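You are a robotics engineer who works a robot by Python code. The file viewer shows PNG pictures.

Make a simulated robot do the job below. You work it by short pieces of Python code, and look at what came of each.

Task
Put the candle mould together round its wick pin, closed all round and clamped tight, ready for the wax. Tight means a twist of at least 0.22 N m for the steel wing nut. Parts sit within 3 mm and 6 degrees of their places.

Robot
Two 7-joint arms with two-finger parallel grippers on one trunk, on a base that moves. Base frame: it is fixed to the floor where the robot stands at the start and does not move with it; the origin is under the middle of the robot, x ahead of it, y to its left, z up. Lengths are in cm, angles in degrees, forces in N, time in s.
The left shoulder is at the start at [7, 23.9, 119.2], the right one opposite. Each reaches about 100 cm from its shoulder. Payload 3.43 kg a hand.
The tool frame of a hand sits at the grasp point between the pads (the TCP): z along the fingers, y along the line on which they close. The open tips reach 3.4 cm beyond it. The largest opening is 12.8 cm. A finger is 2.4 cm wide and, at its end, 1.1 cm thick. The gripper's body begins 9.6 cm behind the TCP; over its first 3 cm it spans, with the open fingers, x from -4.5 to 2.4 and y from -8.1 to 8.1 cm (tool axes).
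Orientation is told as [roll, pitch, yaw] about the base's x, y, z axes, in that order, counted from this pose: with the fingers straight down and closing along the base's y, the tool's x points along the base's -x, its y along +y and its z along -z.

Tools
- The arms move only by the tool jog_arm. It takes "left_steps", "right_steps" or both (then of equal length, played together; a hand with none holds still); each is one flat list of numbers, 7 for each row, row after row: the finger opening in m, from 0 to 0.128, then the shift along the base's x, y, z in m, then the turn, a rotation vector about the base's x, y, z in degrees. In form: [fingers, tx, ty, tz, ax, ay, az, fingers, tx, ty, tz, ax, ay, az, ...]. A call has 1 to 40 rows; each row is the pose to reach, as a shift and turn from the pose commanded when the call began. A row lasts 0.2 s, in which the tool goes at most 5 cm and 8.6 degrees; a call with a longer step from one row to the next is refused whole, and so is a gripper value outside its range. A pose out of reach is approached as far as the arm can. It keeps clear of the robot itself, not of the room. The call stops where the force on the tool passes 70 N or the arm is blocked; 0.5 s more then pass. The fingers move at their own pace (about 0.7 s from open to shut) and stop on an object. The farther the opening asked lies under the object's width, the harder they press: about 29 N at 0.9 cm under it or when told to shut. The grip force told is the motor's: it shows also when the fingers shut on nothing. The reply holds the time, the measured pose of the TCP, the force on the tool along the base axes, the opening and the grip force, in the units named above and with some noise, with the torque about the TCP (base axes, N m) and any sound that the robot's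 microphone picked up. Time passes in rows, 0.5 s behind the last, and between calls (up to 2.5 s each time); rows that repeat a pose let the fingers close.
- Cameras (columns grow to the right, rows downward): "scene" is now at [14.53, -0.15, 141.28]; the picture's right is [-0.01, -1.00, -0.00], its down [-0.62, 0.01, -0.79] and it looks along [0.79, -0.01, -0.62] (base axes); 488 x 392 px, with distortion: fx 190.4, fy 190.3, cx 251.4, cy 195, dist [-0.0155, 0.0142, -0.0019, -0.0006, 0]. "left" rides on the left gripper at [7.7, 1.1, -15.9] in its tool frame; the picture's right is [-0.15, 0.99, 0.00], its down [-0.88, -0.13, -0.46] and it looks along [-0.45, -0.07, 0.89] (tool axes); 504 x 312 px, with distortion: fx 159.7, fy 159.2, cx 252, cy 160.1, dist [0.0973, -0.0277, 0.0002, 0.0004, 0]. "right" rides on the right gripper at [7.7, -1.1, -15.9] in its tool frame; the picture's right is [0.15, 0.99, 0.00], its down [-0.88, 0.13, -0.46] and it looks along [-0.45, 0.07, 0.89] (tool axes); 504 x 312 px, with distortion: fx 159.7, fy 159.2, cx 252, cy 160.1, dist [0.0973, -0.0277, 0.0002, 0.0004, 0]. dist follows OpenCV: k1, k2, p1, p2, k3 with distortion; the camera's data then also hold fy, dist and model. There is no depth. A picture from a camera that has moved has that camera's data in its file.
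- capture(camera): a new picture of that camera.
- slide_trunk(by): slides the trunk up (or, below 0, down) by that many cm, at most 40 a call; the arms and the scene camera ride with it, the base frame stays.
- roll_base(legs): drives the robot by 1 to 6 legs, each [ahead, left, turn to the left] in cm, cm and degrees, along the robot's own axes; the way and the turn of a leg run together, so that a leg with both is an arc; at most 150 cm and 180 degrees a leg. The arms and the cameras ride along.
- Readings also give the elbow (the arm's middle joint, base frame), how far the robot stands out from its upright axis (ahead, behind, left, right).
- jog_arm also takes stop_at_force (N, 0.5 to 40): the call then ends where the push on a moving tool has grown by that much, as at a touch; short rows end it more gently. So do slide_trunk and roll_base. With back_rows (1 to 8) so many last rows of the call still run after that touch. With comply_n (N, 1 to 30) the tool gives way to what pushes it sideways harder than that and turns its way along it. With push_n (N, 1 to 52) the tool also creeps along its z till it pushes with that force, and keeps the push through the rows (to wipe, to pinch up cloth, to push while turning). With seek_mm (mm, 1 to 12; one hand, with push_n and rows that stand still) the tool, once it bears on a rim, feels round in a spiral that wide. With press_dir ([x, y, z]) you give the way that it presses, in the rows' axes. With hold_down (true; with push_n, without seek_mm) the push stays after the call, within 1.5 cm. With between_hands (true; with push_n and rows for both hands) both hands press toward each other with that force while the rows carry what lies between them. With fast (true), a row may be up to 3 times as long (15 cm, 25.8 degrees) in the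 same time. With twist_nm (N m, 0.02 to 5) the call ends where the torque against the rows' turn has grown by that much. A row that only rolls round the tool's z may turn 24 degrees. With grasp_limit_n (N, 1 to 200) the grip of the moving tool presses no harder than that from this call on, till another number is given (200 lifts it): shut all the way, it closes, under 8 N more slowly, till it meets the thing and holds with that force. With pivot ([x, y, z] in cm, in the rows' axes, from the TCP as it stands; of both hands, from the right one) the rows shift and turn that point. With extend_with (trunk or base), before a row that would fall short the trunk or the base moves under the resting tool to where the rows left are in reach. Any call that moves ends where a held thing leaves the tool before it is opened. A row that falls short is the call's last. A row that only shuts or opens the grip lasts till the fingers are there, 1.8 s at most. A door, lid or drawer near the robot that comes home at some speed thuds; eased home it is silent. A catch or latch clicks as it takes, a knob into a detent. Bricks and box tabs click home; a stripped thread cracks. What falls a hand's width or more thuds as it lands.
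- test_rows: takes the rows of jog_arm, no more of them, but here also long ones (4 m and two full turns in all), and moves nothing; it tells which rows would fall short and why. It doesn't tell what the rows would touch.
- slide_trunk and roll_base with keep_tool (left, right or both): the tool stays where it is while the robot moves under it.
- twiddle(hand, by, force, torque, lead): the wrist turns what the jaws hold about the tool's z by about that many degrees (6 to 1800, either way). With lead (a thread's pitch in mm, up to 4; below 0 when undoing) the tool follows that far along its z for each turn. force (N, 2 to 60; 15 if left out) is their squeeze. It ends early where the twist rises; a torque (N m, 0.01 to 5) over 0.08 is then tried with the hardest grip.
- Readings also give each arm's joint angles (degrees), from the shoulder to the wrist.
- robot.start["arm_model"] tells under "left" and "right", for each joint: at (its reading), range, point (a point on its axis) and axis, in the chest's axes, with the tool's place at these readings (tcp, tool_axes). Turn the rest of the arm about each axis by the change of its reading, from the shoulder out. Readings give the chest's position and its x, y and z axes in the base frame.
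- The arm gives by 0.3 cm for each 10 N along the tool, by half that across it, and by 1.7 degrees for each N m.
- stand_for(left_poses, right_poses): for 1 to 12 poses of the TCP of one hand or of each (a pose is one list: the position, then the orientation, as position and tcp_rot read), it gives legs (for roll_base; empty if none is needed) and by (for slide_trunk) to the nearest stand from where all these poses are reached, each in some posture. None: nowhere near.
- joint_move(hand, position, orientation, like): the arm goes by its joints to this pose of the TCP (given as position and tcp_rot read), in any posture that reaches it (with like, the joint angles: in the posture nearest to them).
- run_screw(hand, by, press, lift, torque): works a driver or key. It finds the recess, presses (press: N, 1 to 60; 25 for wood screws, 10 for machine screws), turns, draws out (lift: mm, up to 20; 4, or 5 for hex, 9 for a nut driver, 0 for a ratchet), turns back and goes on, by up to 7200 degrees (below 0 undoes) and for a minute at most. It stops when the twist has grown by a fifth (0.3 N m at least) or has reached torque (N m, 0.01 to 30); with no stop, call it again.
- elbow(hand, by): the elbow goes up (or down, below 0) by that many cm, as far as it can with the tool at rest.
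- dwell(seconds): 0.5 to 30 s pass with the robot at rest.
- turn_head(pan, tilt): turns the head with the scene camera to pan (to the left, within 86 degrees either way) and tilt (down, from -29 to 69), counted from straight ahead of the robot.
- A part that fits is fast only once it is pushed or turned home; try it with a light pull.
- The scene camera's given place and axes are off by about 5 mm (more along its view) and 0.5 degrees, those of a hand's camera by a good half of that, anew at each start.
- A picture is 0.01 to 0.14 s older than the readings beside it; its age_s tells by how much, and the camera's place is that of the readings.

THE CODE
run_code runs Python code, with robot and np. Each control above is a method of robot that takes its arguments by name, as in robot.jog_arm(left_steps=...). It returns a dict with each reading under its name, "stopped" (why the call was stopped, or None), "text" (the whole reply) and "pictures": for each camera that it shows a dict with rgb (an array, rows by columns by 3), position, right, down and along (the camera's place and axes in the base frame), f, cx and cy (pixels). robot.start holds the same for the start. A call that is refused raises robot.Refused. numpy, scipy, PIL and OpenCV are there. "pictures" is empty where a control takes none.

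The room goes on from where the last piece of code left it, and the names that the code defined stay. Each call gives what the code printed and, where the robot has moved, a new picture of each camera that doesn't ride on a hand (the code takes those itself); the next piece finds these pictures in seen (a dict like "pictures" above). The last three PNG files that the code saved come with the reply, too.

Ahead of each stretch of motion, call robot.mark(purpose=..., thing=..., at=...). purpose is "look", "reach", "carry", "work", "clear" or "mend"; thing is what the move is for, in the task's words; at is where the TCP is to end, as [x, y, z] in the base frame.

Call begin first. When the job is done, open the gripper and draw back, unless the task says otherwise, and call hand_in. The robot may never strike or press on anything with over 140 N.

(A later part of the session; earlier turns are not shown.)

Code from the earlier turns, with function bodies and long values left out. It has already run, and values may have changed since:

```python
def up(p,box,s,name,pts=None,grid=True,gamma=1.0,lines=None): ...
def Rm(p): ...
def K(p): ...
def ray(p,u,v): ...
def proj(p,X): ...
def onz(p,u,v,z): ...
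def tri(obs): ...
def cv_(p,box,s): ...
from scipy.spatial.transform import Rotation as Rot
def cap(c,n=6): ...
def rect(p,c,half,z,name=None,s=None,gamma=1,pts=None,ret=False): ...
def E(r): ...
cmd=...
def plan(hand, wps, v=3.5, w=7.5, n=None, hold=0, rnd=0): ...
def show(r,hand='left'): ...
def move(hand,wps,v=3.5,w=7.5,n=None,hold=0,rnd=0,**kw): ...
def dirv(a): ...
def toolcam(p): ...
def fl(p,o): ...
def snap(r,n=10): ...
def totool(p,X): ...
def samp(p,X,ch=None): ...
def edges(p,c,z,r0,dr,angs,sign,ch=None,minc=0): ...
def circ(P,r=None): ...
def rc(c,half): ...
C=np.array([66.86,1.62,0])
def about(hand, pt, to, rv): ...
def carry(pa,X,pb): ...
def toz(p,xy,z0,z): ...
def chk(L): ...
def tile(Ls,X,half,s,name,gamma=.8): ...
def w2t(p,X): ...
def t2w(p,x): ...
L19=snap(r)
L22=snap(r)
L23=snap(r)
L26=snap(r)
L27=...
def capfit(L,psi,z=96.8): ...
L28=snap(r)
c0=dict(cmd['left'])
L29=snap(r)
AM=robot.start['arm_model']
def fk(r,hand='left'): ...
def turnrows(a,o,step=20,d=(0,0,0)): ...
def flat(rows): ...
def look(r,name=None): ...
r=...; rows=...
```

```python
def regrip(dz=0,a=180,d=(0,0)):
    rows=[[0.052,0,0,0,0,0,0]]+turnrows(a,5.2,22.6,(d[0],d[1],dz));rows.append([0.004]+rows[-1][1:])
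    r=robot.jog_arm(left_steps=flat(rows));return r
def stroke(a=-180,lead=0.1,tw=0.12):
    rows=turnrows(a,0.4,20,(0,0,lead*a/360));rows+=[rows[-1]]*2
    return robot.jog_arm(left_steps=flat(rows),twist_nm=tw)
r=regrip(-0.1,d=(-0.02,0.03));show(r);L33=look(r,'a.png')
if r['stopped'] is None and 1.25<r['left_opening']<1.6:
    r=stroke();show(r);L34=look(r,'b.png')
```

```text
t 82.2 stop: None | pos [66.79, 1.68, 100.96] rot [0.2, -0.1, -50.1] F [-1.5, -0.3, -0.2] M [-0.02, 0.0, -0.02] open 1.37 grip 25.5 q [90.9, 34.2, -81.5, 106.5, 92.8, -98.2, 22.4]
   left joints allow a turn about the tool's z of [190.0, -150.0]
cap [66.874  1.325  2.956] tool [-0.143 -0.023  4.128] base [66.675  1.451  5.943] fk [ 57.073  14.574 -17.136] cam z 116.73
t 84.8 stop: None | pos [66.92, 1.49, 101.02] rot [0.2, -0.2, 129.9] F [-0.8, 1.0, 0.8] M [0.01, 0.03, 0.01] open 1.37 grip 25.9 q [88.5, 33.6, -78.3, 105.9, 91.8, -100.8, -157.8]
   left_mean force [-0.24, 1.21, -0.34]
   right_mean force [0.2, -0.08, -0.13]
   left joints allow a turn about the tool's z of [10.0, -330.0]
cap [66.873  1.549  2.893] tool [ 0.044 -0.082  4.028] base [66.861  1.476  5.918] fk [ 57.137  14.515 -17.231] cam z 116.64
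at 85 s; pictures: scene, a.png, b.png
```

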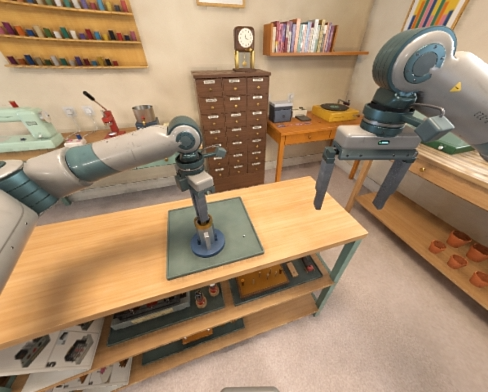

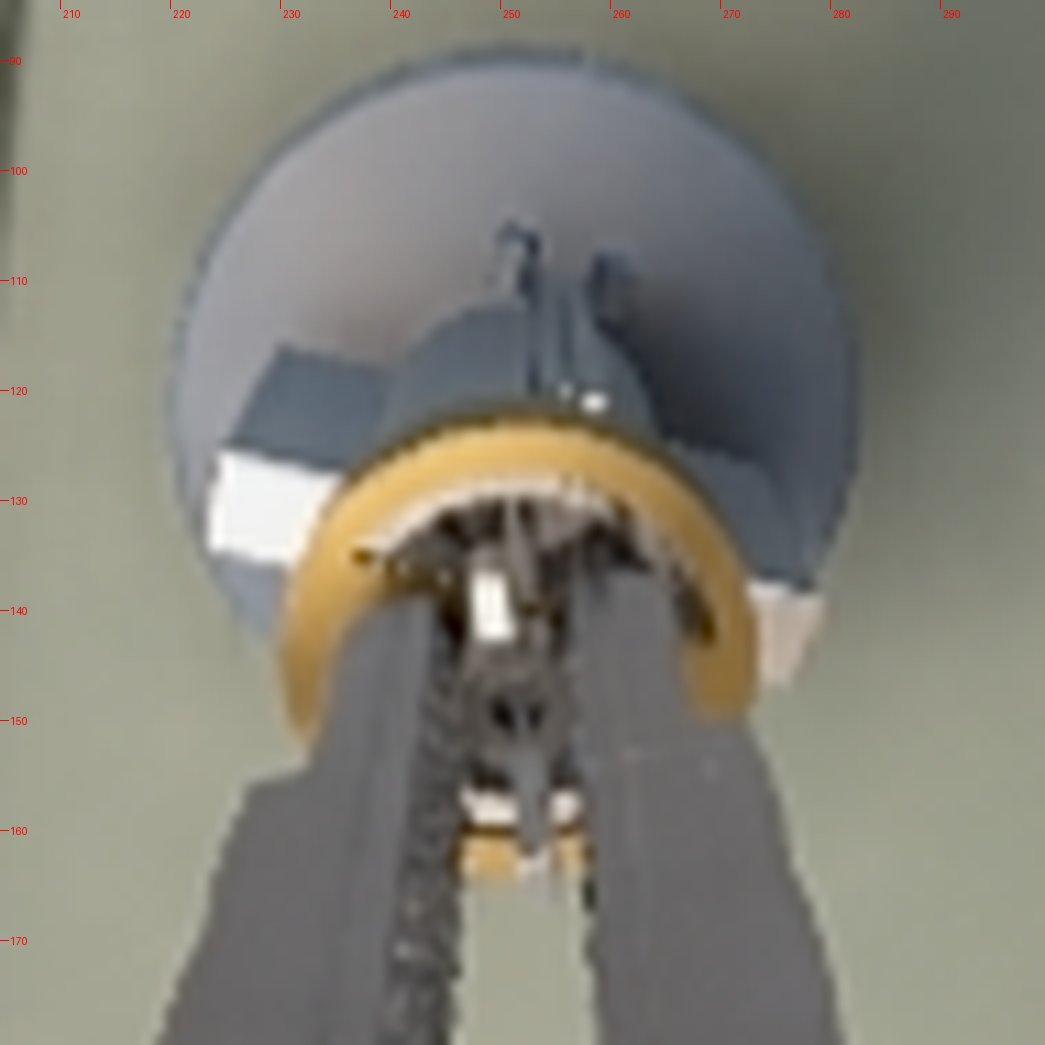

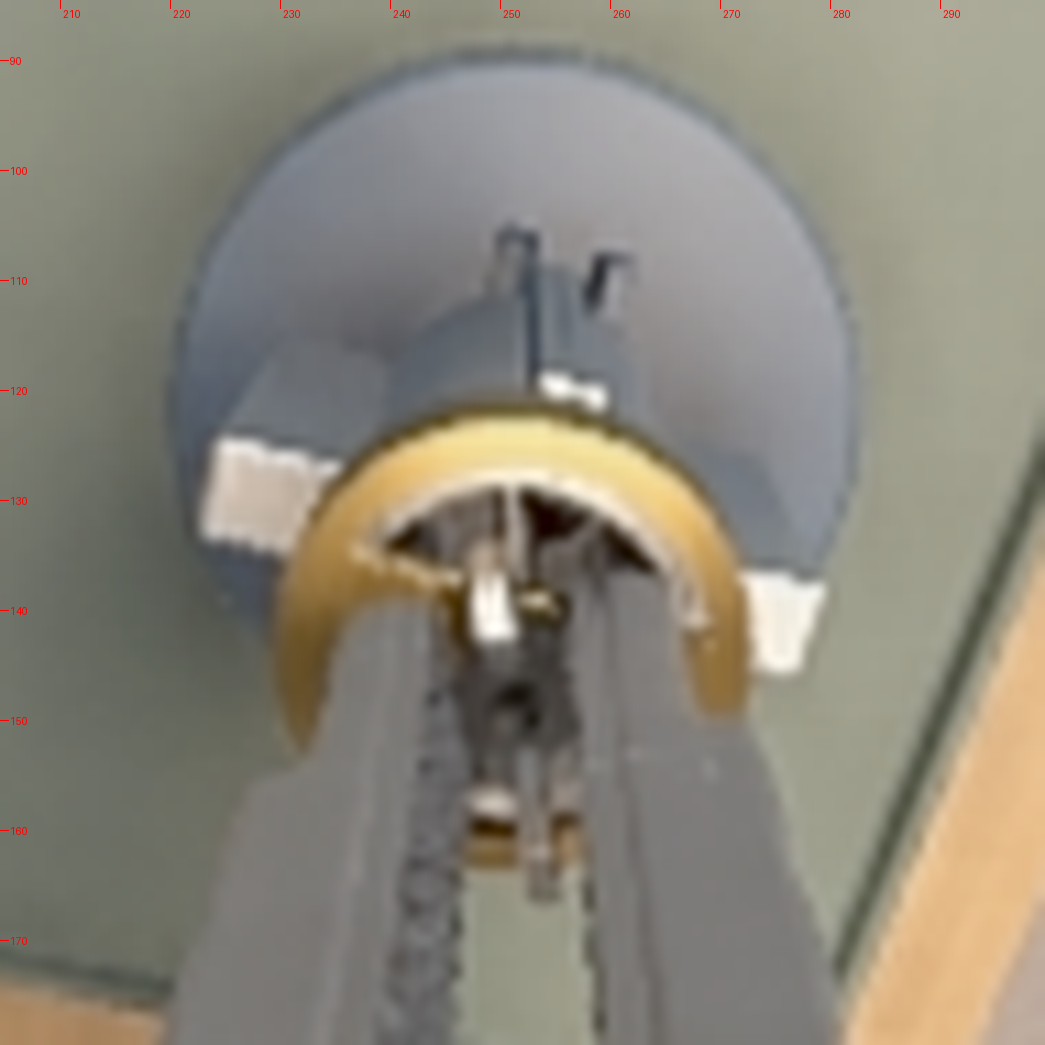

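```python
ns=1
def run(n):
    global r,ns,LL
    for i in range(n):
        r=regrip()
        if r['stopped'] is not None or not 1.25<r['left_opening']<1.6: show(r);LL=look(r,'a.png');return False
        r=stroke();ns+=1;print(ns,r['stopped'],r['left_position'],r['left_tcp_rot'],r.get('left_mean force'),r['left_moment'],r['left_joint angles'],[ (k,r[k]) for k in r if 'sound' in k or 'hear' in k])
        LL=look(r,'a.png')
        if r['stopped'] is not None or abs(r['left_mean force'][2])>3: show(r);return False
    return True
run(3)
```

```text
2 None [66.88, 1.54, 100.97] [0.1, -0.3, 129.8] [-0.66, 1.46, 0.09] [0.03, -0.02, 0.03] [88.9, 33.6, -78.9, 105.9, 92.1, -100.5, -157.9] []
cap [66.888  1.671  2.873] tool [ 0.094 -0.105  4.128] base [66.862  1.579  5.936] fk [ 57.078  14.503 -17.254] cam z 116.73
3 None [66.85, 1.58, 100.83] [0.2, -0.4, 130.1] [-0.84, -0.37, 0.05] [0.05, -0.03, 0.02] [88.7, 33.6, -78.7, 105.9, 92.0, -100.7, -157.7] []
cap [66.864  1.676  2.89 ] tool [ 0.071 -0.09   4.083] base [66.86   1.596  5.955] fk [ 57.065  14.546 -17.305] cam z 116.68000000000002
4 None [66.87, 1.54, 100.8] [0.1, -0.1, 130.1] [-0.59, 0.85, -0.11] [0.01, 0.0, 0.06] [88.6, 33.6, -78.5, 106.0, 91.7, -100.8, -157.5] []
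cap [66.912  1.68   2.869] tool [ 0.063 -0.091  4.017] base [66.885  1.627  5.932] fk [ 57.125  14.555 -17.269] cam z 116.62
at 102 s; pictures: scene, a.png
```

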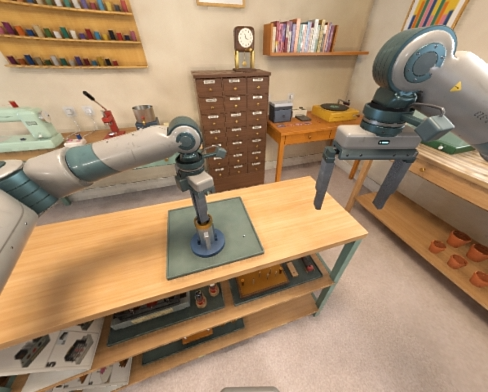

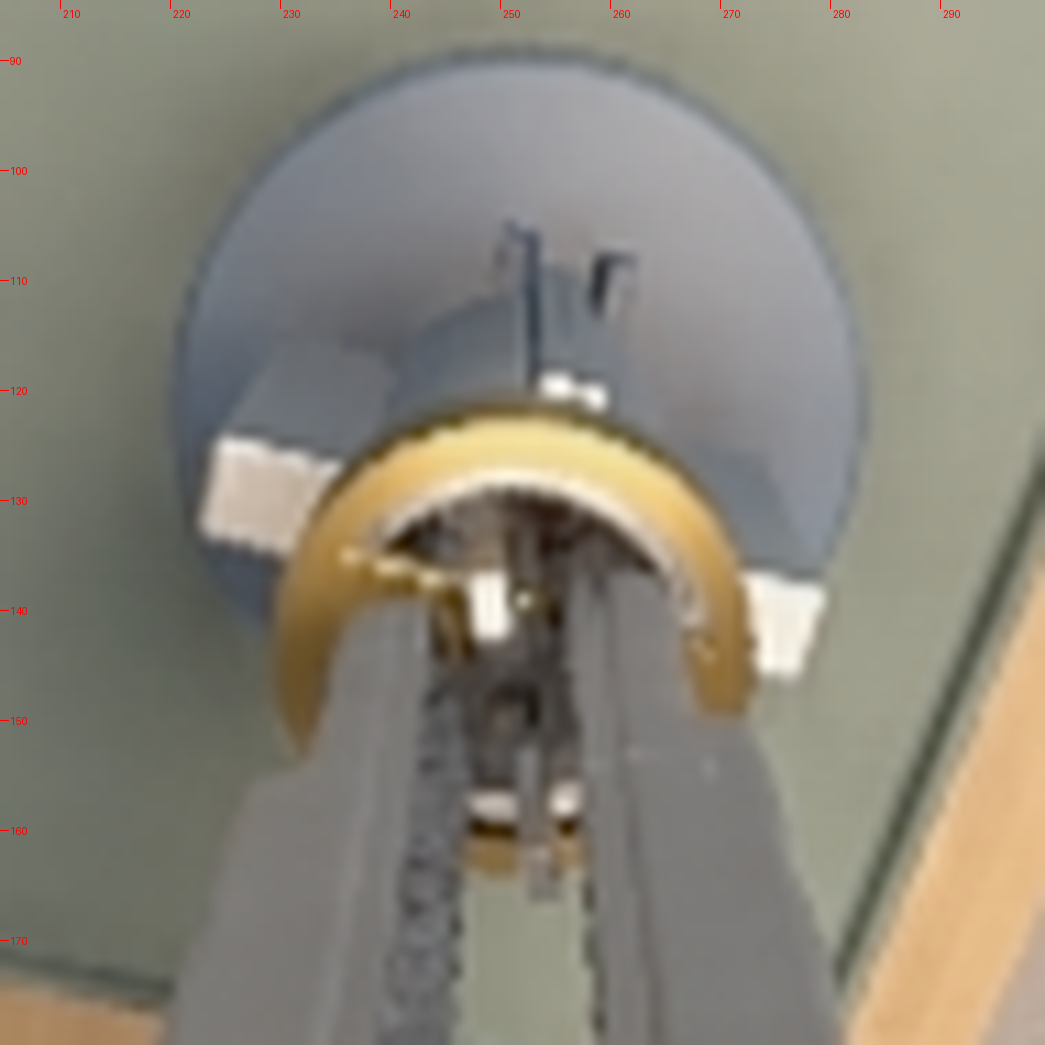

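```python
stroke.__defaults__=(-180,0.1,0.09)
run(5)
```

```text
5 None [66.91, 1.55, 100.82] [0.1, -0.3, 130.2] [-0.42, -0.65, 0.11] [-0.05, -0.04, 0.02] [89.1, 33.7, -79.3, 106.0, 92.2, -100.2, -157.5] []
cap [66.948  1.524  2.854] tool [ 0.135 -0.098  3.898] base [66.89   1.481  5.944] fk [ 57.038  14.539 -17.33 ] cam z 116.51
6 None [66.9, 1.54, 100.68] [0.2, 0.0, 130.1] [3.46, -0.66, -0.13] [-0.07, -0.02, 0.01] [88.2, 33.8, -78.2, 106.2, 91.5, -100.6, -157.6] []
cap [66.809  1.726  2.887] tool [ 0.026 -0.094  3.794] base [66.786  1.644  5.925] fk [ 57.095  14.568 -17.436] cam z 116.43000000000002
7 None [66.87, 1.58, 100.64] [0.1, -0.4, 130.0] [-0.07, 1.33, -0.1] [-0.01, 0.03, 0.03] [88.7, 33.6, -78.8, 105.9, 92.0, -100.6, -157.6] []
cap [66.785  1.76   2.885] tool [ 0.127 -0.09   3.714] base [66.776  1.683  5.916] fk [ 57.06   14.531 -17.368] cam z 116.3
8 None [66.77, 1.5, 100.64] [0.2, -0.2, 129.9] [2.49, -1.13, -0.24] [-0.01, -0.03, 0.0] [89.0, 33.7, -79.3, 106.0, 92.0, -100.1, -157.7] []
cap [66.926  1.605  2.858] tool [ 0.07  -0.094  3.71 ] base [66.893  1.548  5.943] fk [ 57.097  14.525 -17.418] cam z 116.31999999999998
9 stopped in row 5 (left hand): the torque grew by the amount asked; the commanded pose is now the measured one [66.91, 1.79, 100.62] [0.1, -0.2, -121.6] None [0.01, 0.02, -0.09] [88.7, 34.0, -79.4, 106.3, 91.6, -99.5, -49.4] []
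cap [66.745  1.576  2.928] tool [-0.173 -0.028  3.713] base [66.747  1.694  5.973] fk [ 57.123  14.562 -17.749] cam z 116.34000000000002
t 129.3 stop: stopped in row 5 (left hand): the torque grew by the amount asked; the commanded pose is now the measured one | pos [66.91, 1.79, 100.62] rot [0.1, -0.2, -121.6] F [-0.8, 0.8, 0.7] M [0.01, 0.02, -0.09] open 1.28 grip 28.4 q [88.7, 34.0, -79.4, 106.3, 91.6, -99.5, -49.4]
   left joints allow a turn about the tool's z of [120.0, -220.0]
   stopped in row 5 (left hand) the torque grew by the amount asked; the commanded pose is now the measured one
at 129 s; pictures: scene, a.png
```

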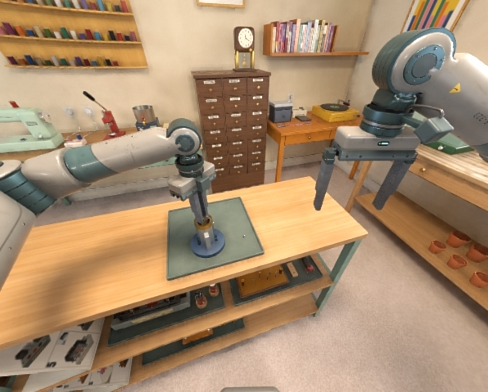

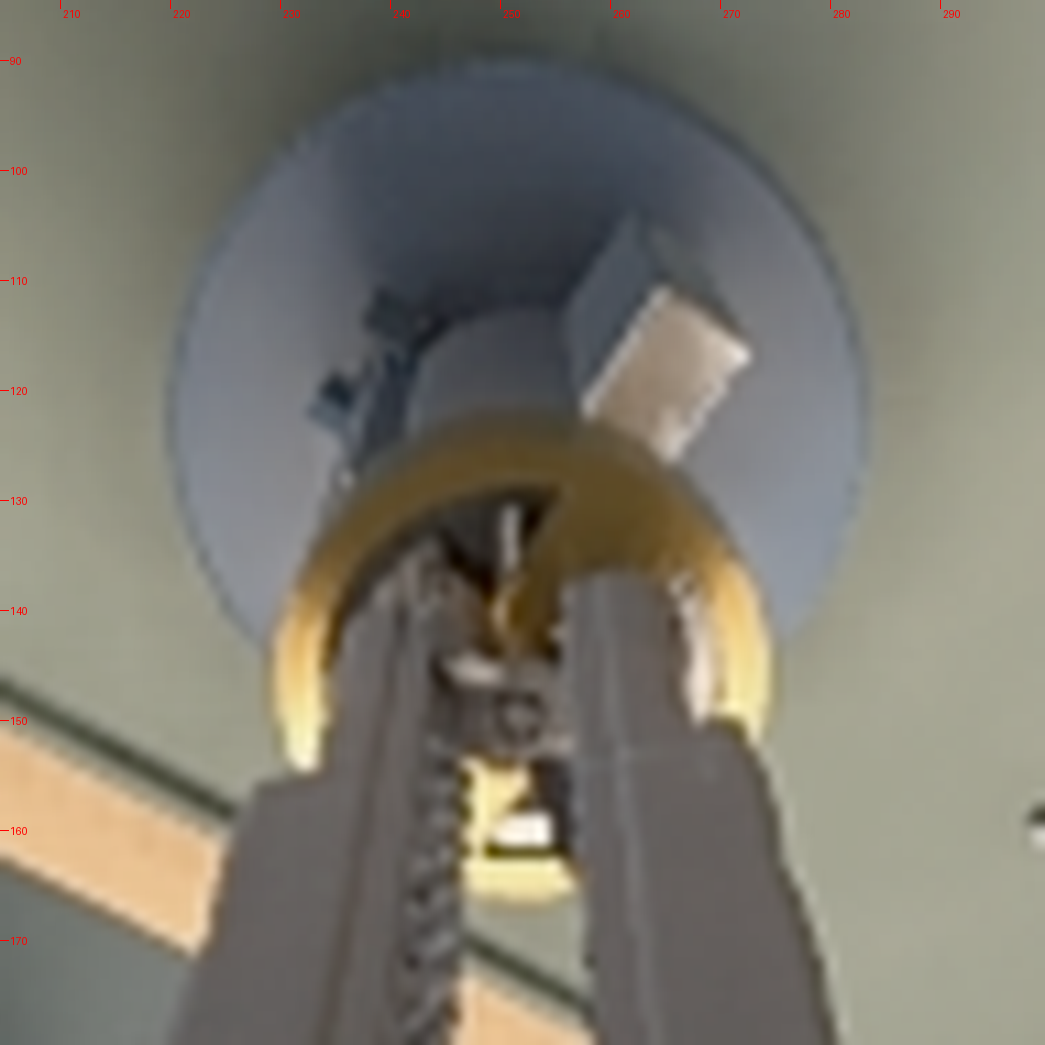

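```python
print(r['text'])
L35=snap(r,12);up(L35,(228,122,276,172),20,'a.png',gamma=.55)
R3=cap('right',10);S3=cap('scene',10);tile([R3,S3],[66.85,1.5,98],24,14,'b.png',gamma=.6)
rect(L35,C,5,93.35,'c.png',gamma=.6)
```

```text
time: 129.3
left_position: [66.91, 1.79, 100.62]
left_tcp_rot: [0.1, -0.2, -121.6]
left_wrist_force: [-0.8, 0.8, 0.7]
left_moment: [0.01, 0.02, -0.09]
left_opening: 1.28
left_grasp_force: 28.4
left_joint angles: [88.7, 34.0, -79.4, 106.3, 91.6, -99.5, -49.4]
left_elbow: [53.3, 32.45, 118.74]
right_position: [55.99, -35.73, 115.31]
right_tcp_rot: [0.1, 0.0, 0.0]
right_wrist_force: [-0.4, 0.8, 0.0]
right_moment: [0.02, -0.01, 0.02]
right_opening: 12.8
right_grasp_force: 0.1
right_joint angles: [95.5, 44.5, -61.2, 120.4, -68.6, 115.4, -98.1]
right_elbow: [48.14, -64.58, 124.05]
left joints allow a turn about the tool's z of: [120.0, -220.0]
trunk travel left (down, up): [-66.9, 27.1]
robot x, y, heading: [8.98, -12.89, 0.1]
stands out: [65.3, 29.9, 52.5, 60.1]
chest position: [9.33, -13.05, 118.85]
chest axes: [[1.0, 0.0012, -0.0042], [-0.0012, 1.0, 0.0001], [0.0042, -0.0001, 1.0]]
head pan, tilt: [-0.8, 38.0]
stopped in row 5 (left hand): the torque grew by the amount asked; the commanded pose is now the measured one
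(np.int64(374), np.int64(162)) (np.int64(180), np.int64(193))
at 129 s; pictures: a.png, b.png, c.png
```

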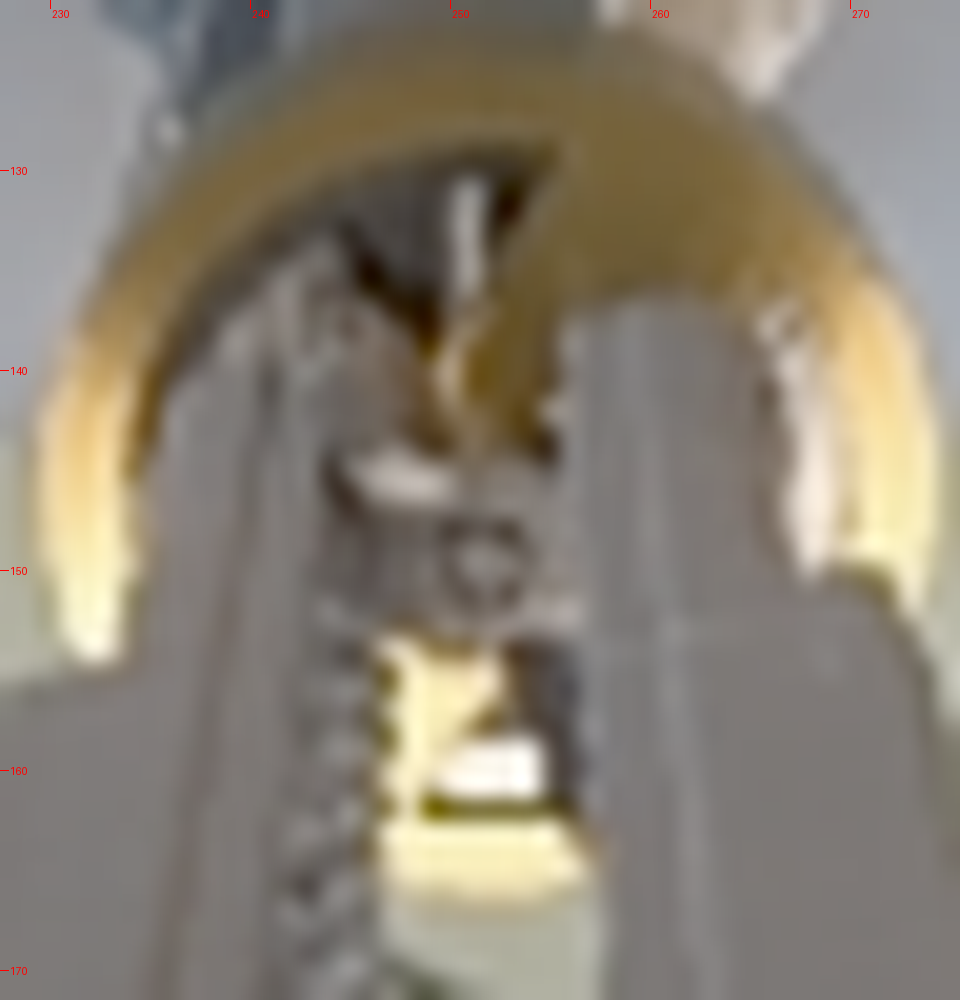

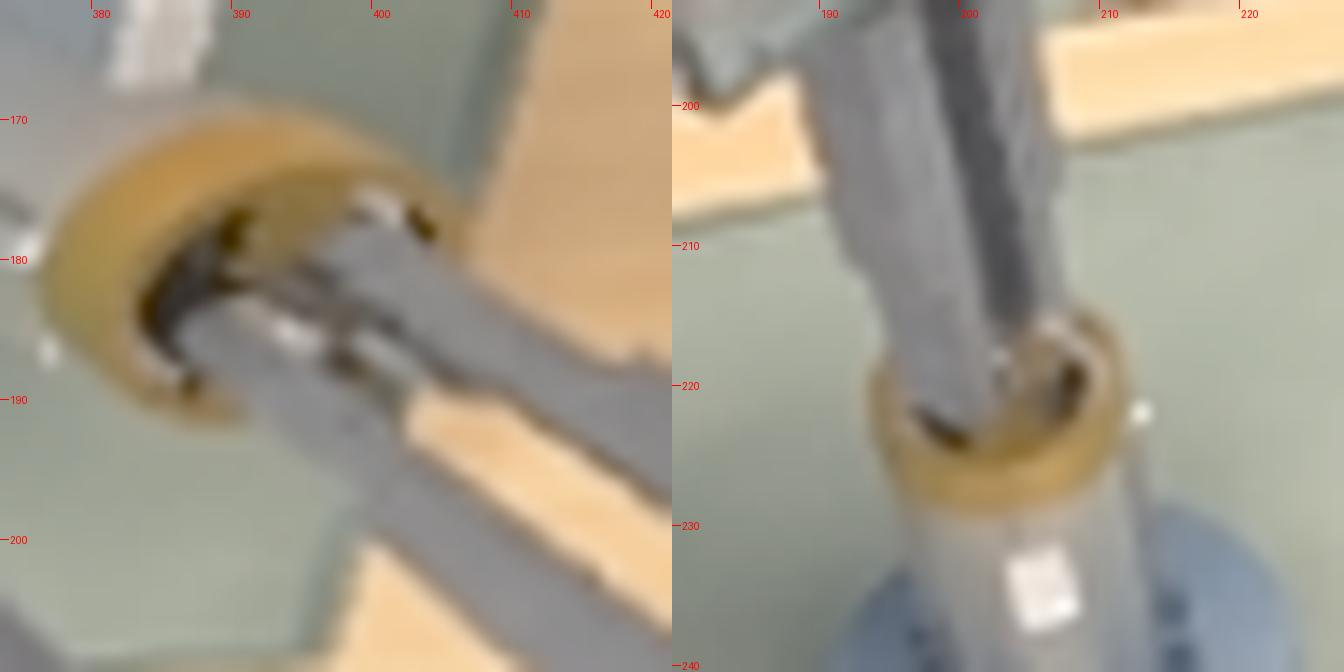

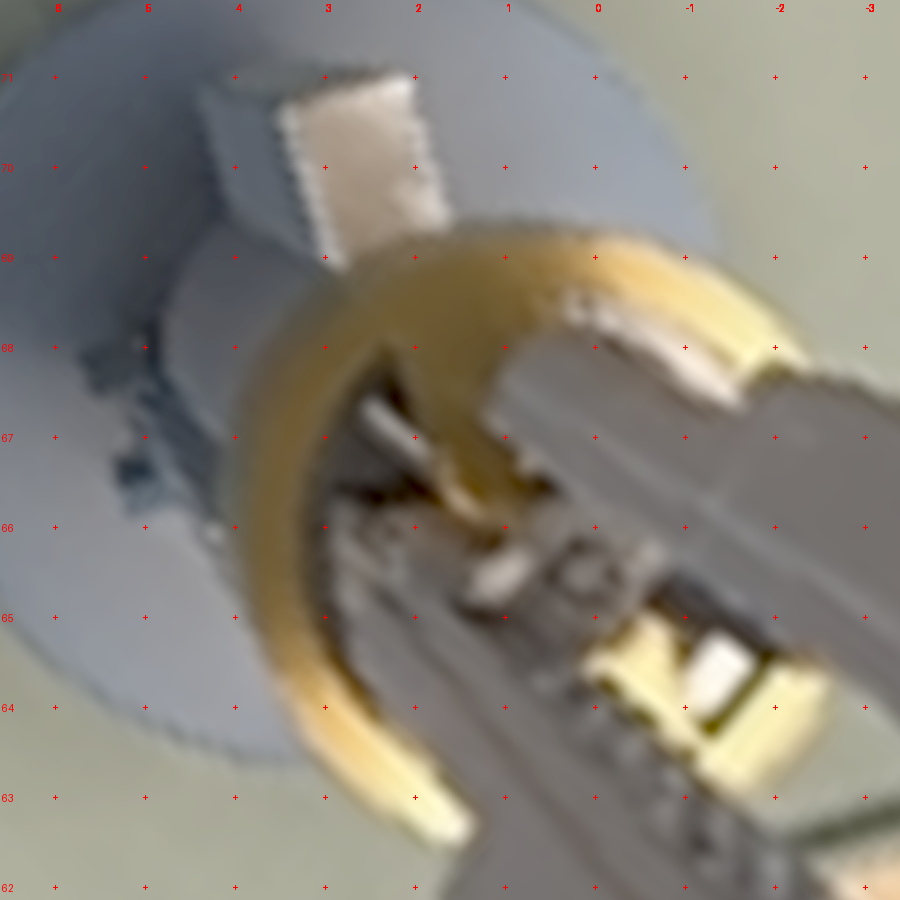

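```python
rows=turnrows(-20,0.4,0.7)
r=robot.jog_arm(left_steps=flat(rows),twist_nm=0.37);show(r)
L36=look(r,'b.png');up(L36,(228,122,276,172),20,'a.png',gamma=.55);rect(L36,C,5,93.35,'c.png',gamma=.6)
```

```text
t 135.5 stop: None | pos [66.92, 1.76, 100.61] rot [0.2, -0.1, -140.4] F [2.1, -1.3, -1.0] M [-0.04, -0.08, 0.18] open 1.28 grip 28.4 q [88.2, 34.1, -78.8, 106.4, 91.3, -99.8, -68.2]
   left joints allow a turn about the tool's z of [100.0, -240.0]
cap [66.797  1.575  2.907] tool [-0.066 -0.006  3.605] base [66.739  1.611  5.967] fk [ 57.12   14.642 -17.814] cam z 116.23
at 135 s; pictures: scene, b.png, a.png, c.png
```

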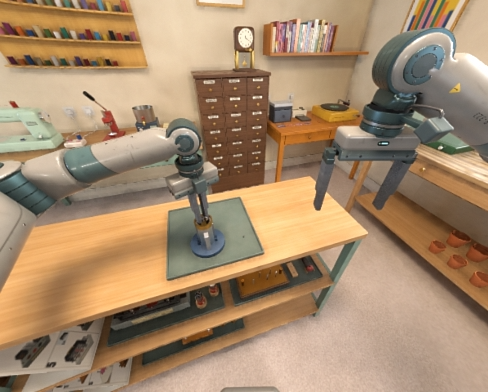

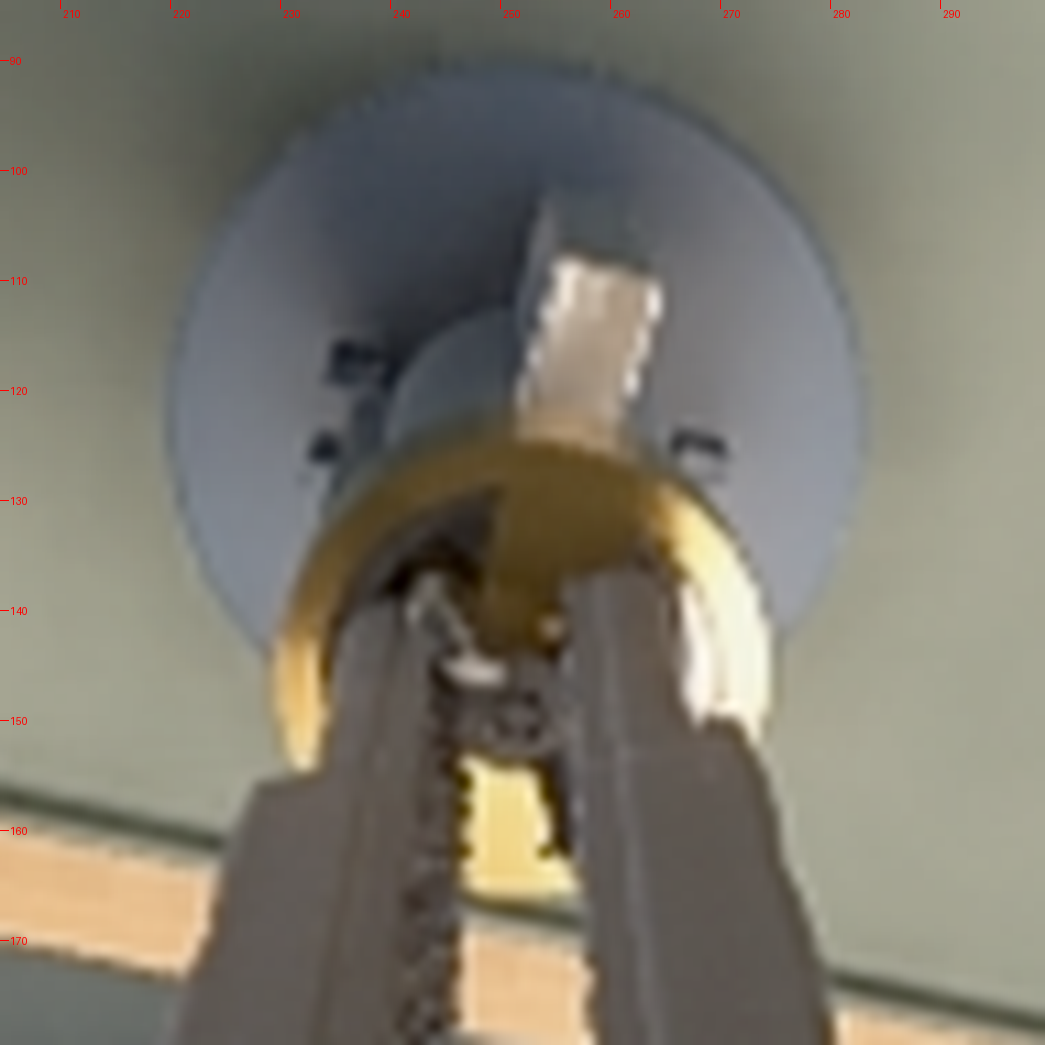

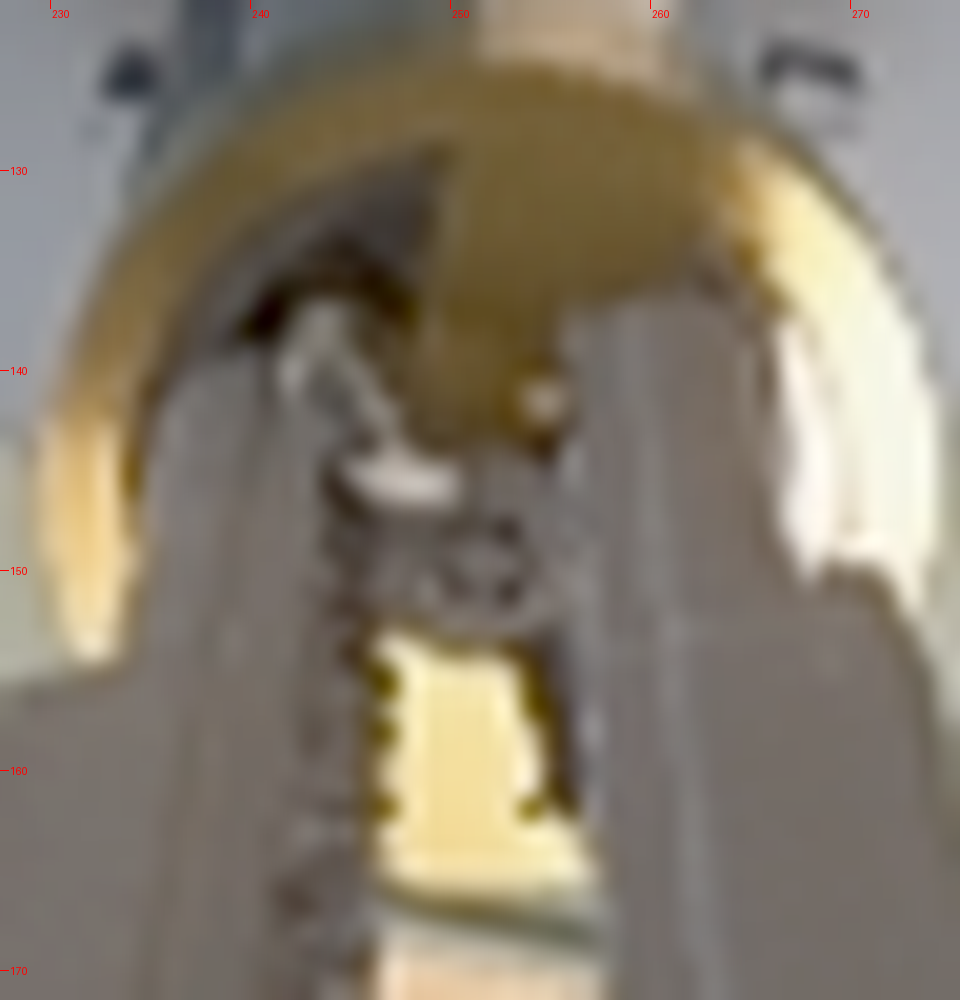

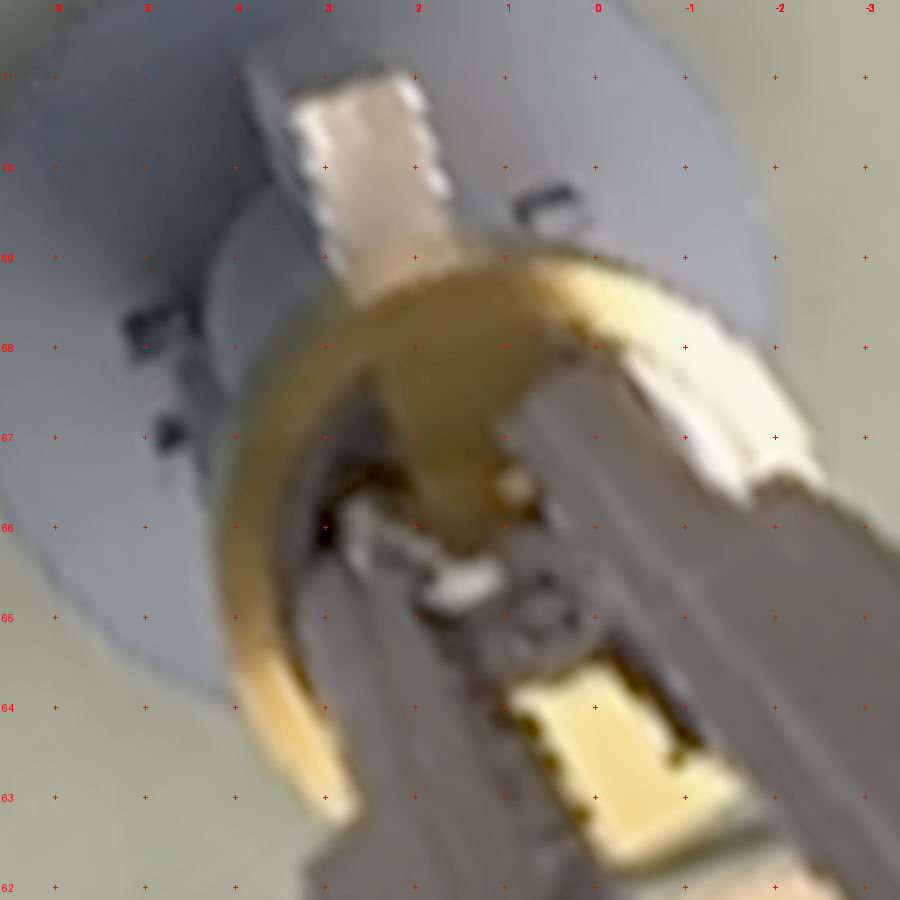

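```python
rows=turnrows(-20,0.4,1.5)
r=robot.jog_arm(left_steps=flat(rows),twist_nm=0.17);show(r)
L37=look(r);up(L37,(228,122,276,172),20,'a.png',gamma=.55);rect(L37,C,5,93.35,'c.png',gamma=.6)
```

```text
t 139.8 stop: None | pos [66.92, 1.74, 100.61] rot [0.4, -0.1, -159.9] F [2.1, -1.8, -0.5] M [-0.01, -0.05, 0.35] open 1.29 grip 28.5 q [88.6, 34.2, -79.2, 106.5, 91.5, -99.4, -87.7]
   left joints allow a turn about the tool's z of [80.0, -260.0]
cap [66.934  1.592  2.87 ] tool [ 0.066 -0.     3.618] base [66.776  1.589  5.97 ] fk [ 57.114  14.626 -17.713] cam z 116.26
at 140 s; pictures: scene, a.png, c.png
```

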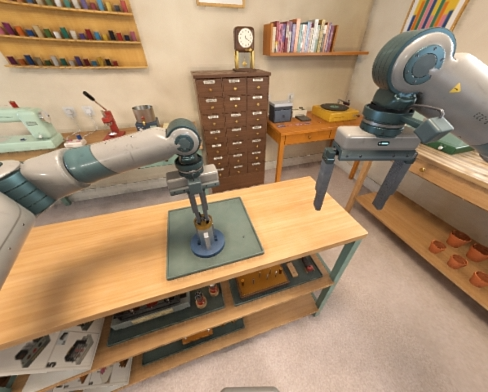

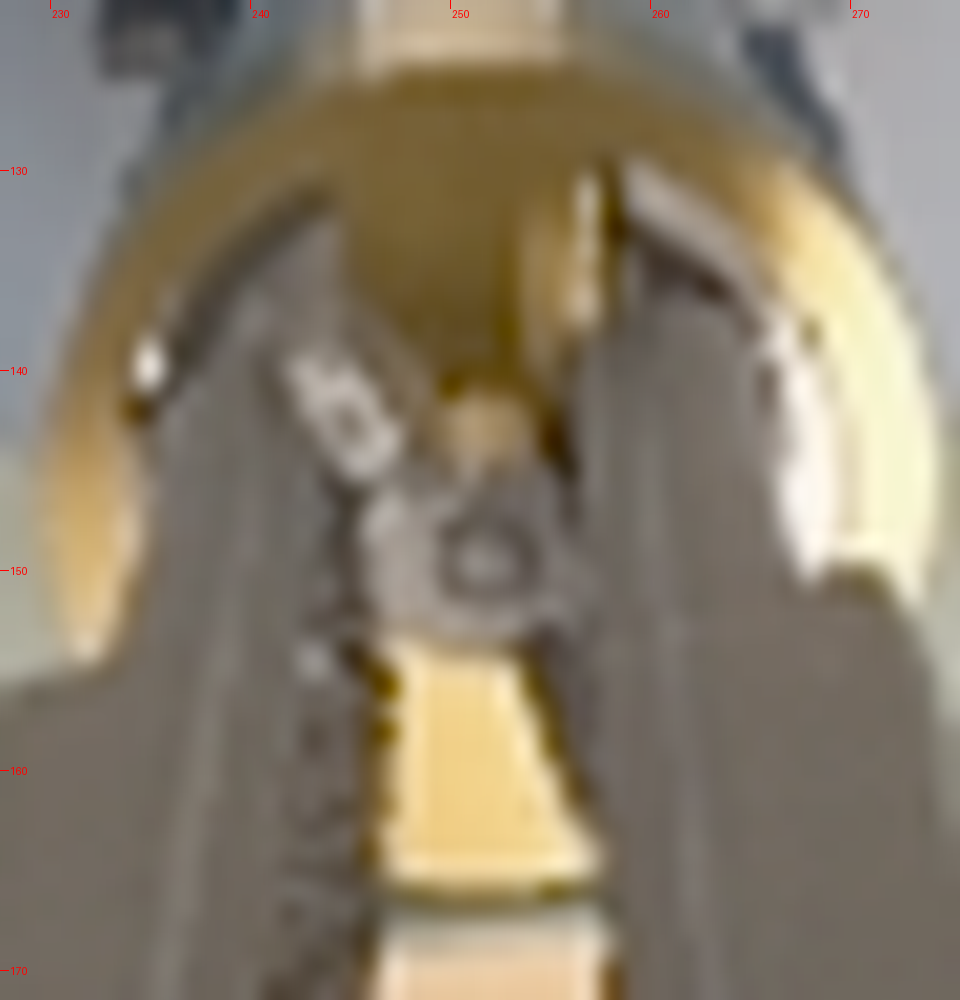

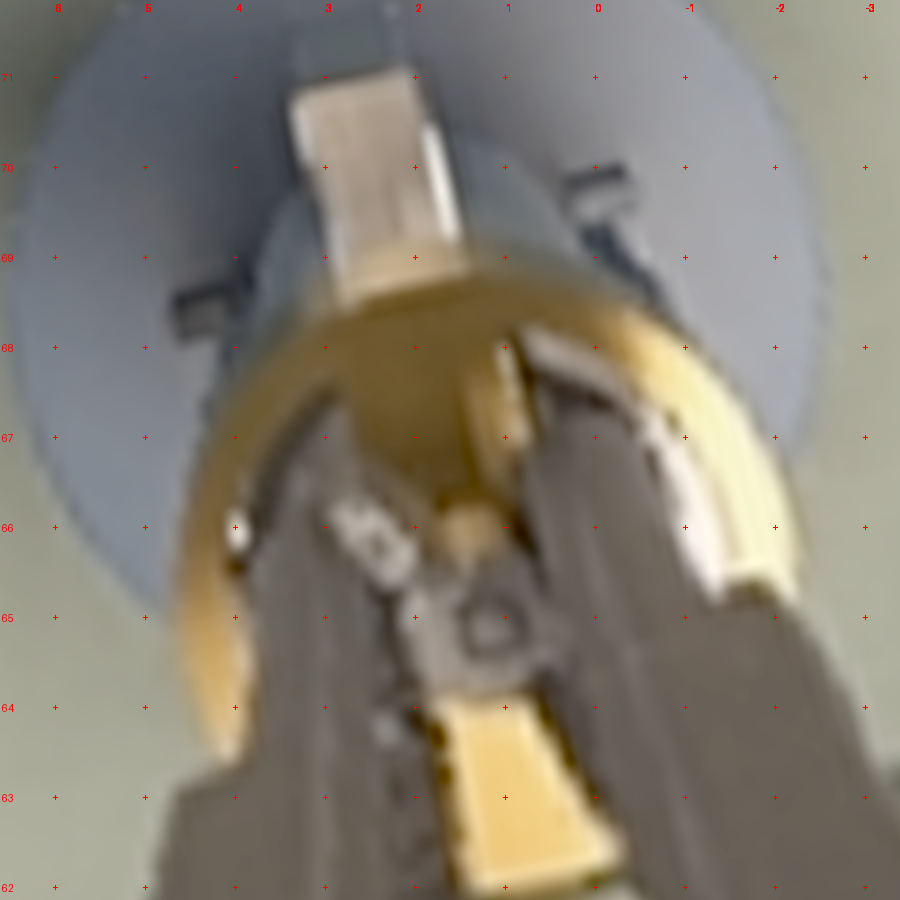

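```python
cmd['left']=dict(p=np.array(r['left_position']),R=E(r['left_tcp_rot']),o=5.4)
robot.mark(purpose='clear',thing='wing nut',at=[58,14,112])
p0=cmd['left']['p'].copy()
rows,end=plan('left',[(p0+[0,0,5.5],None,6.5),([58,14,112],None,9)],v=2.5,rnd=.8)
r=robot.jog_arm(left_steps=[0.054,0,0,0,0,0,0]+rows);show(r);cmd['left']=end
L38=snap(r,12);R4=cap('right',10);S4=cap('scene',10)
u,v=np.round(proj(L38,[66.85,1.55,92])[0]).astype(int);up(L38,(u-45,v-40,u+45,v+40),13,'a.png',gamma=.7)
up(S4,(160,190,270,285),10,'b.png',gamma=.8)
u,v=np.round(proj(R4,[66.85,1.55,92])[0]).astype(int);up(R4,(u-42,v-35,u+42,v+30),13,'c.png',gamma=.7)
```

```text
t 143.3 stop: None | pos [57.97, 13.93, 111.94] rot [0.3, -0.1, -160.6] F [0.5, 0.2, -0.2] M [0.0, 0.0, -0.01] open 8.91 grip 0.1 q [106.2, 53.1, -82.2, 119.2, 109.1, -102.7, -91.8]
   left joints allow a turn about the tool's z of [80.0, -270.0]
at 143 s; pictures: scene, a.png, b.png, c.png
```

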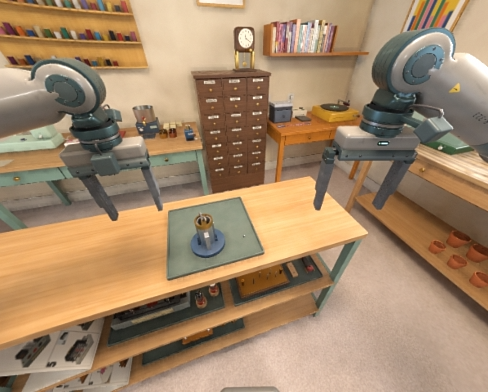

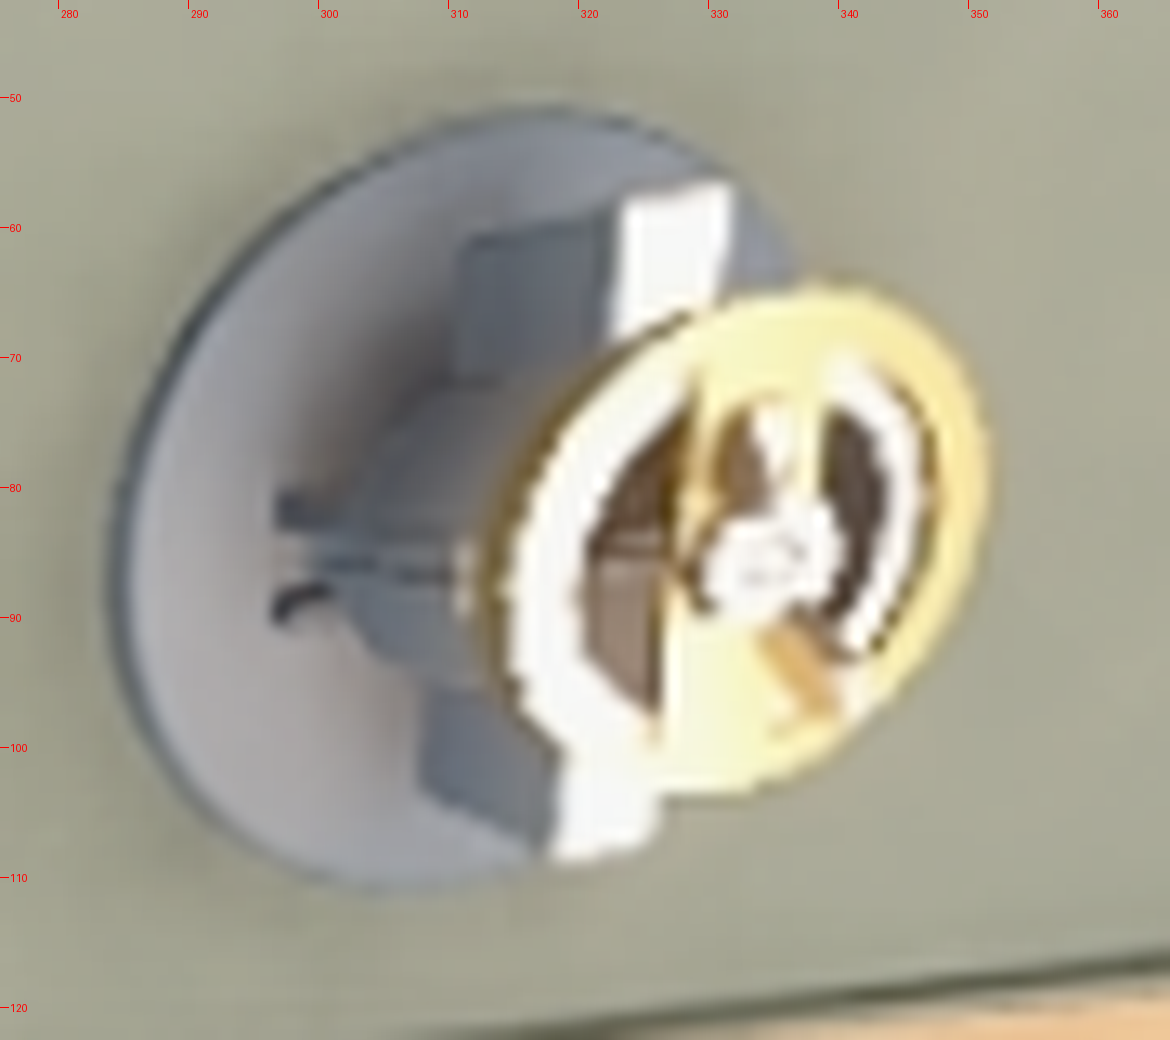

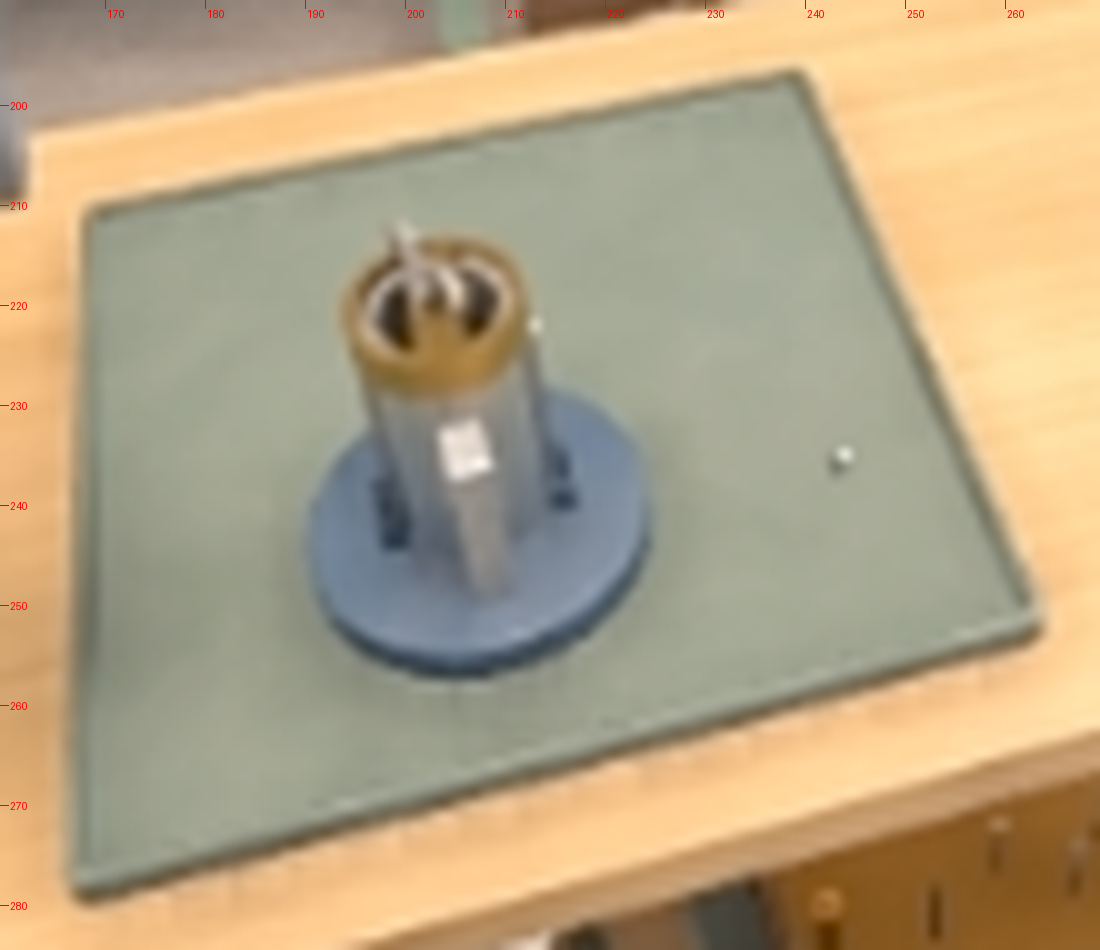

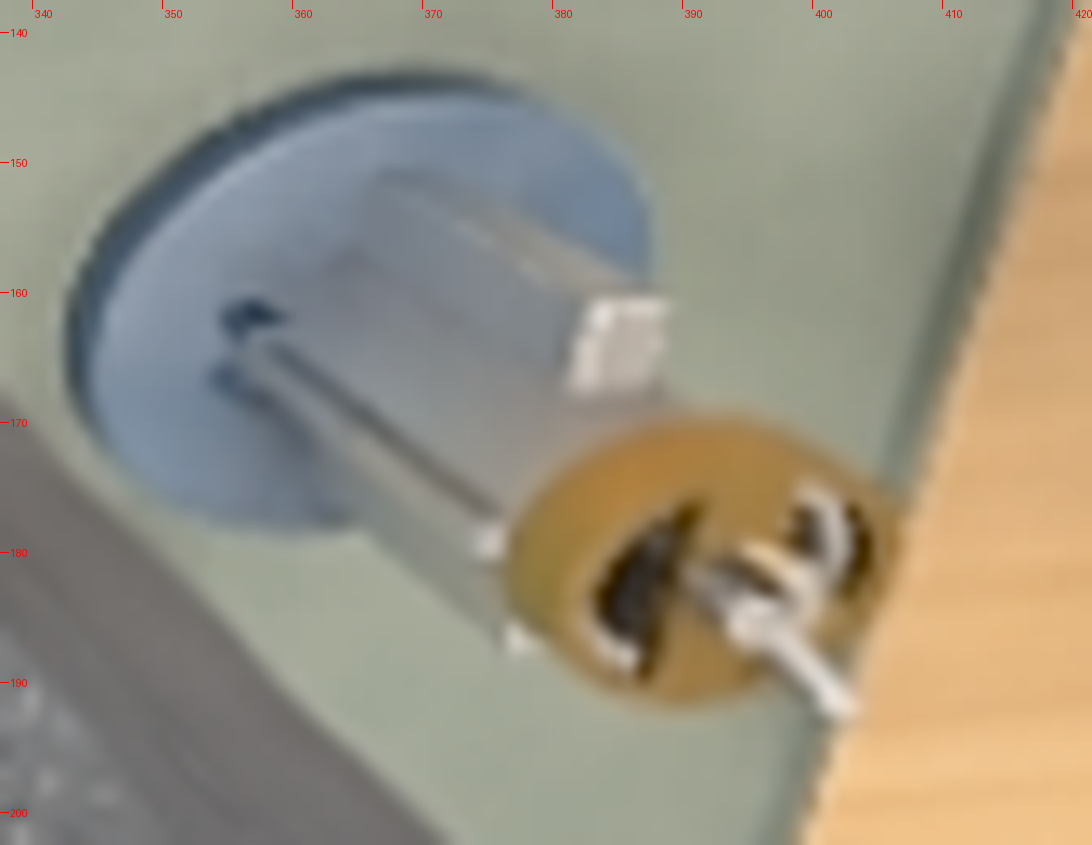

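Request:
hand_in()

```text
Handed in.
```

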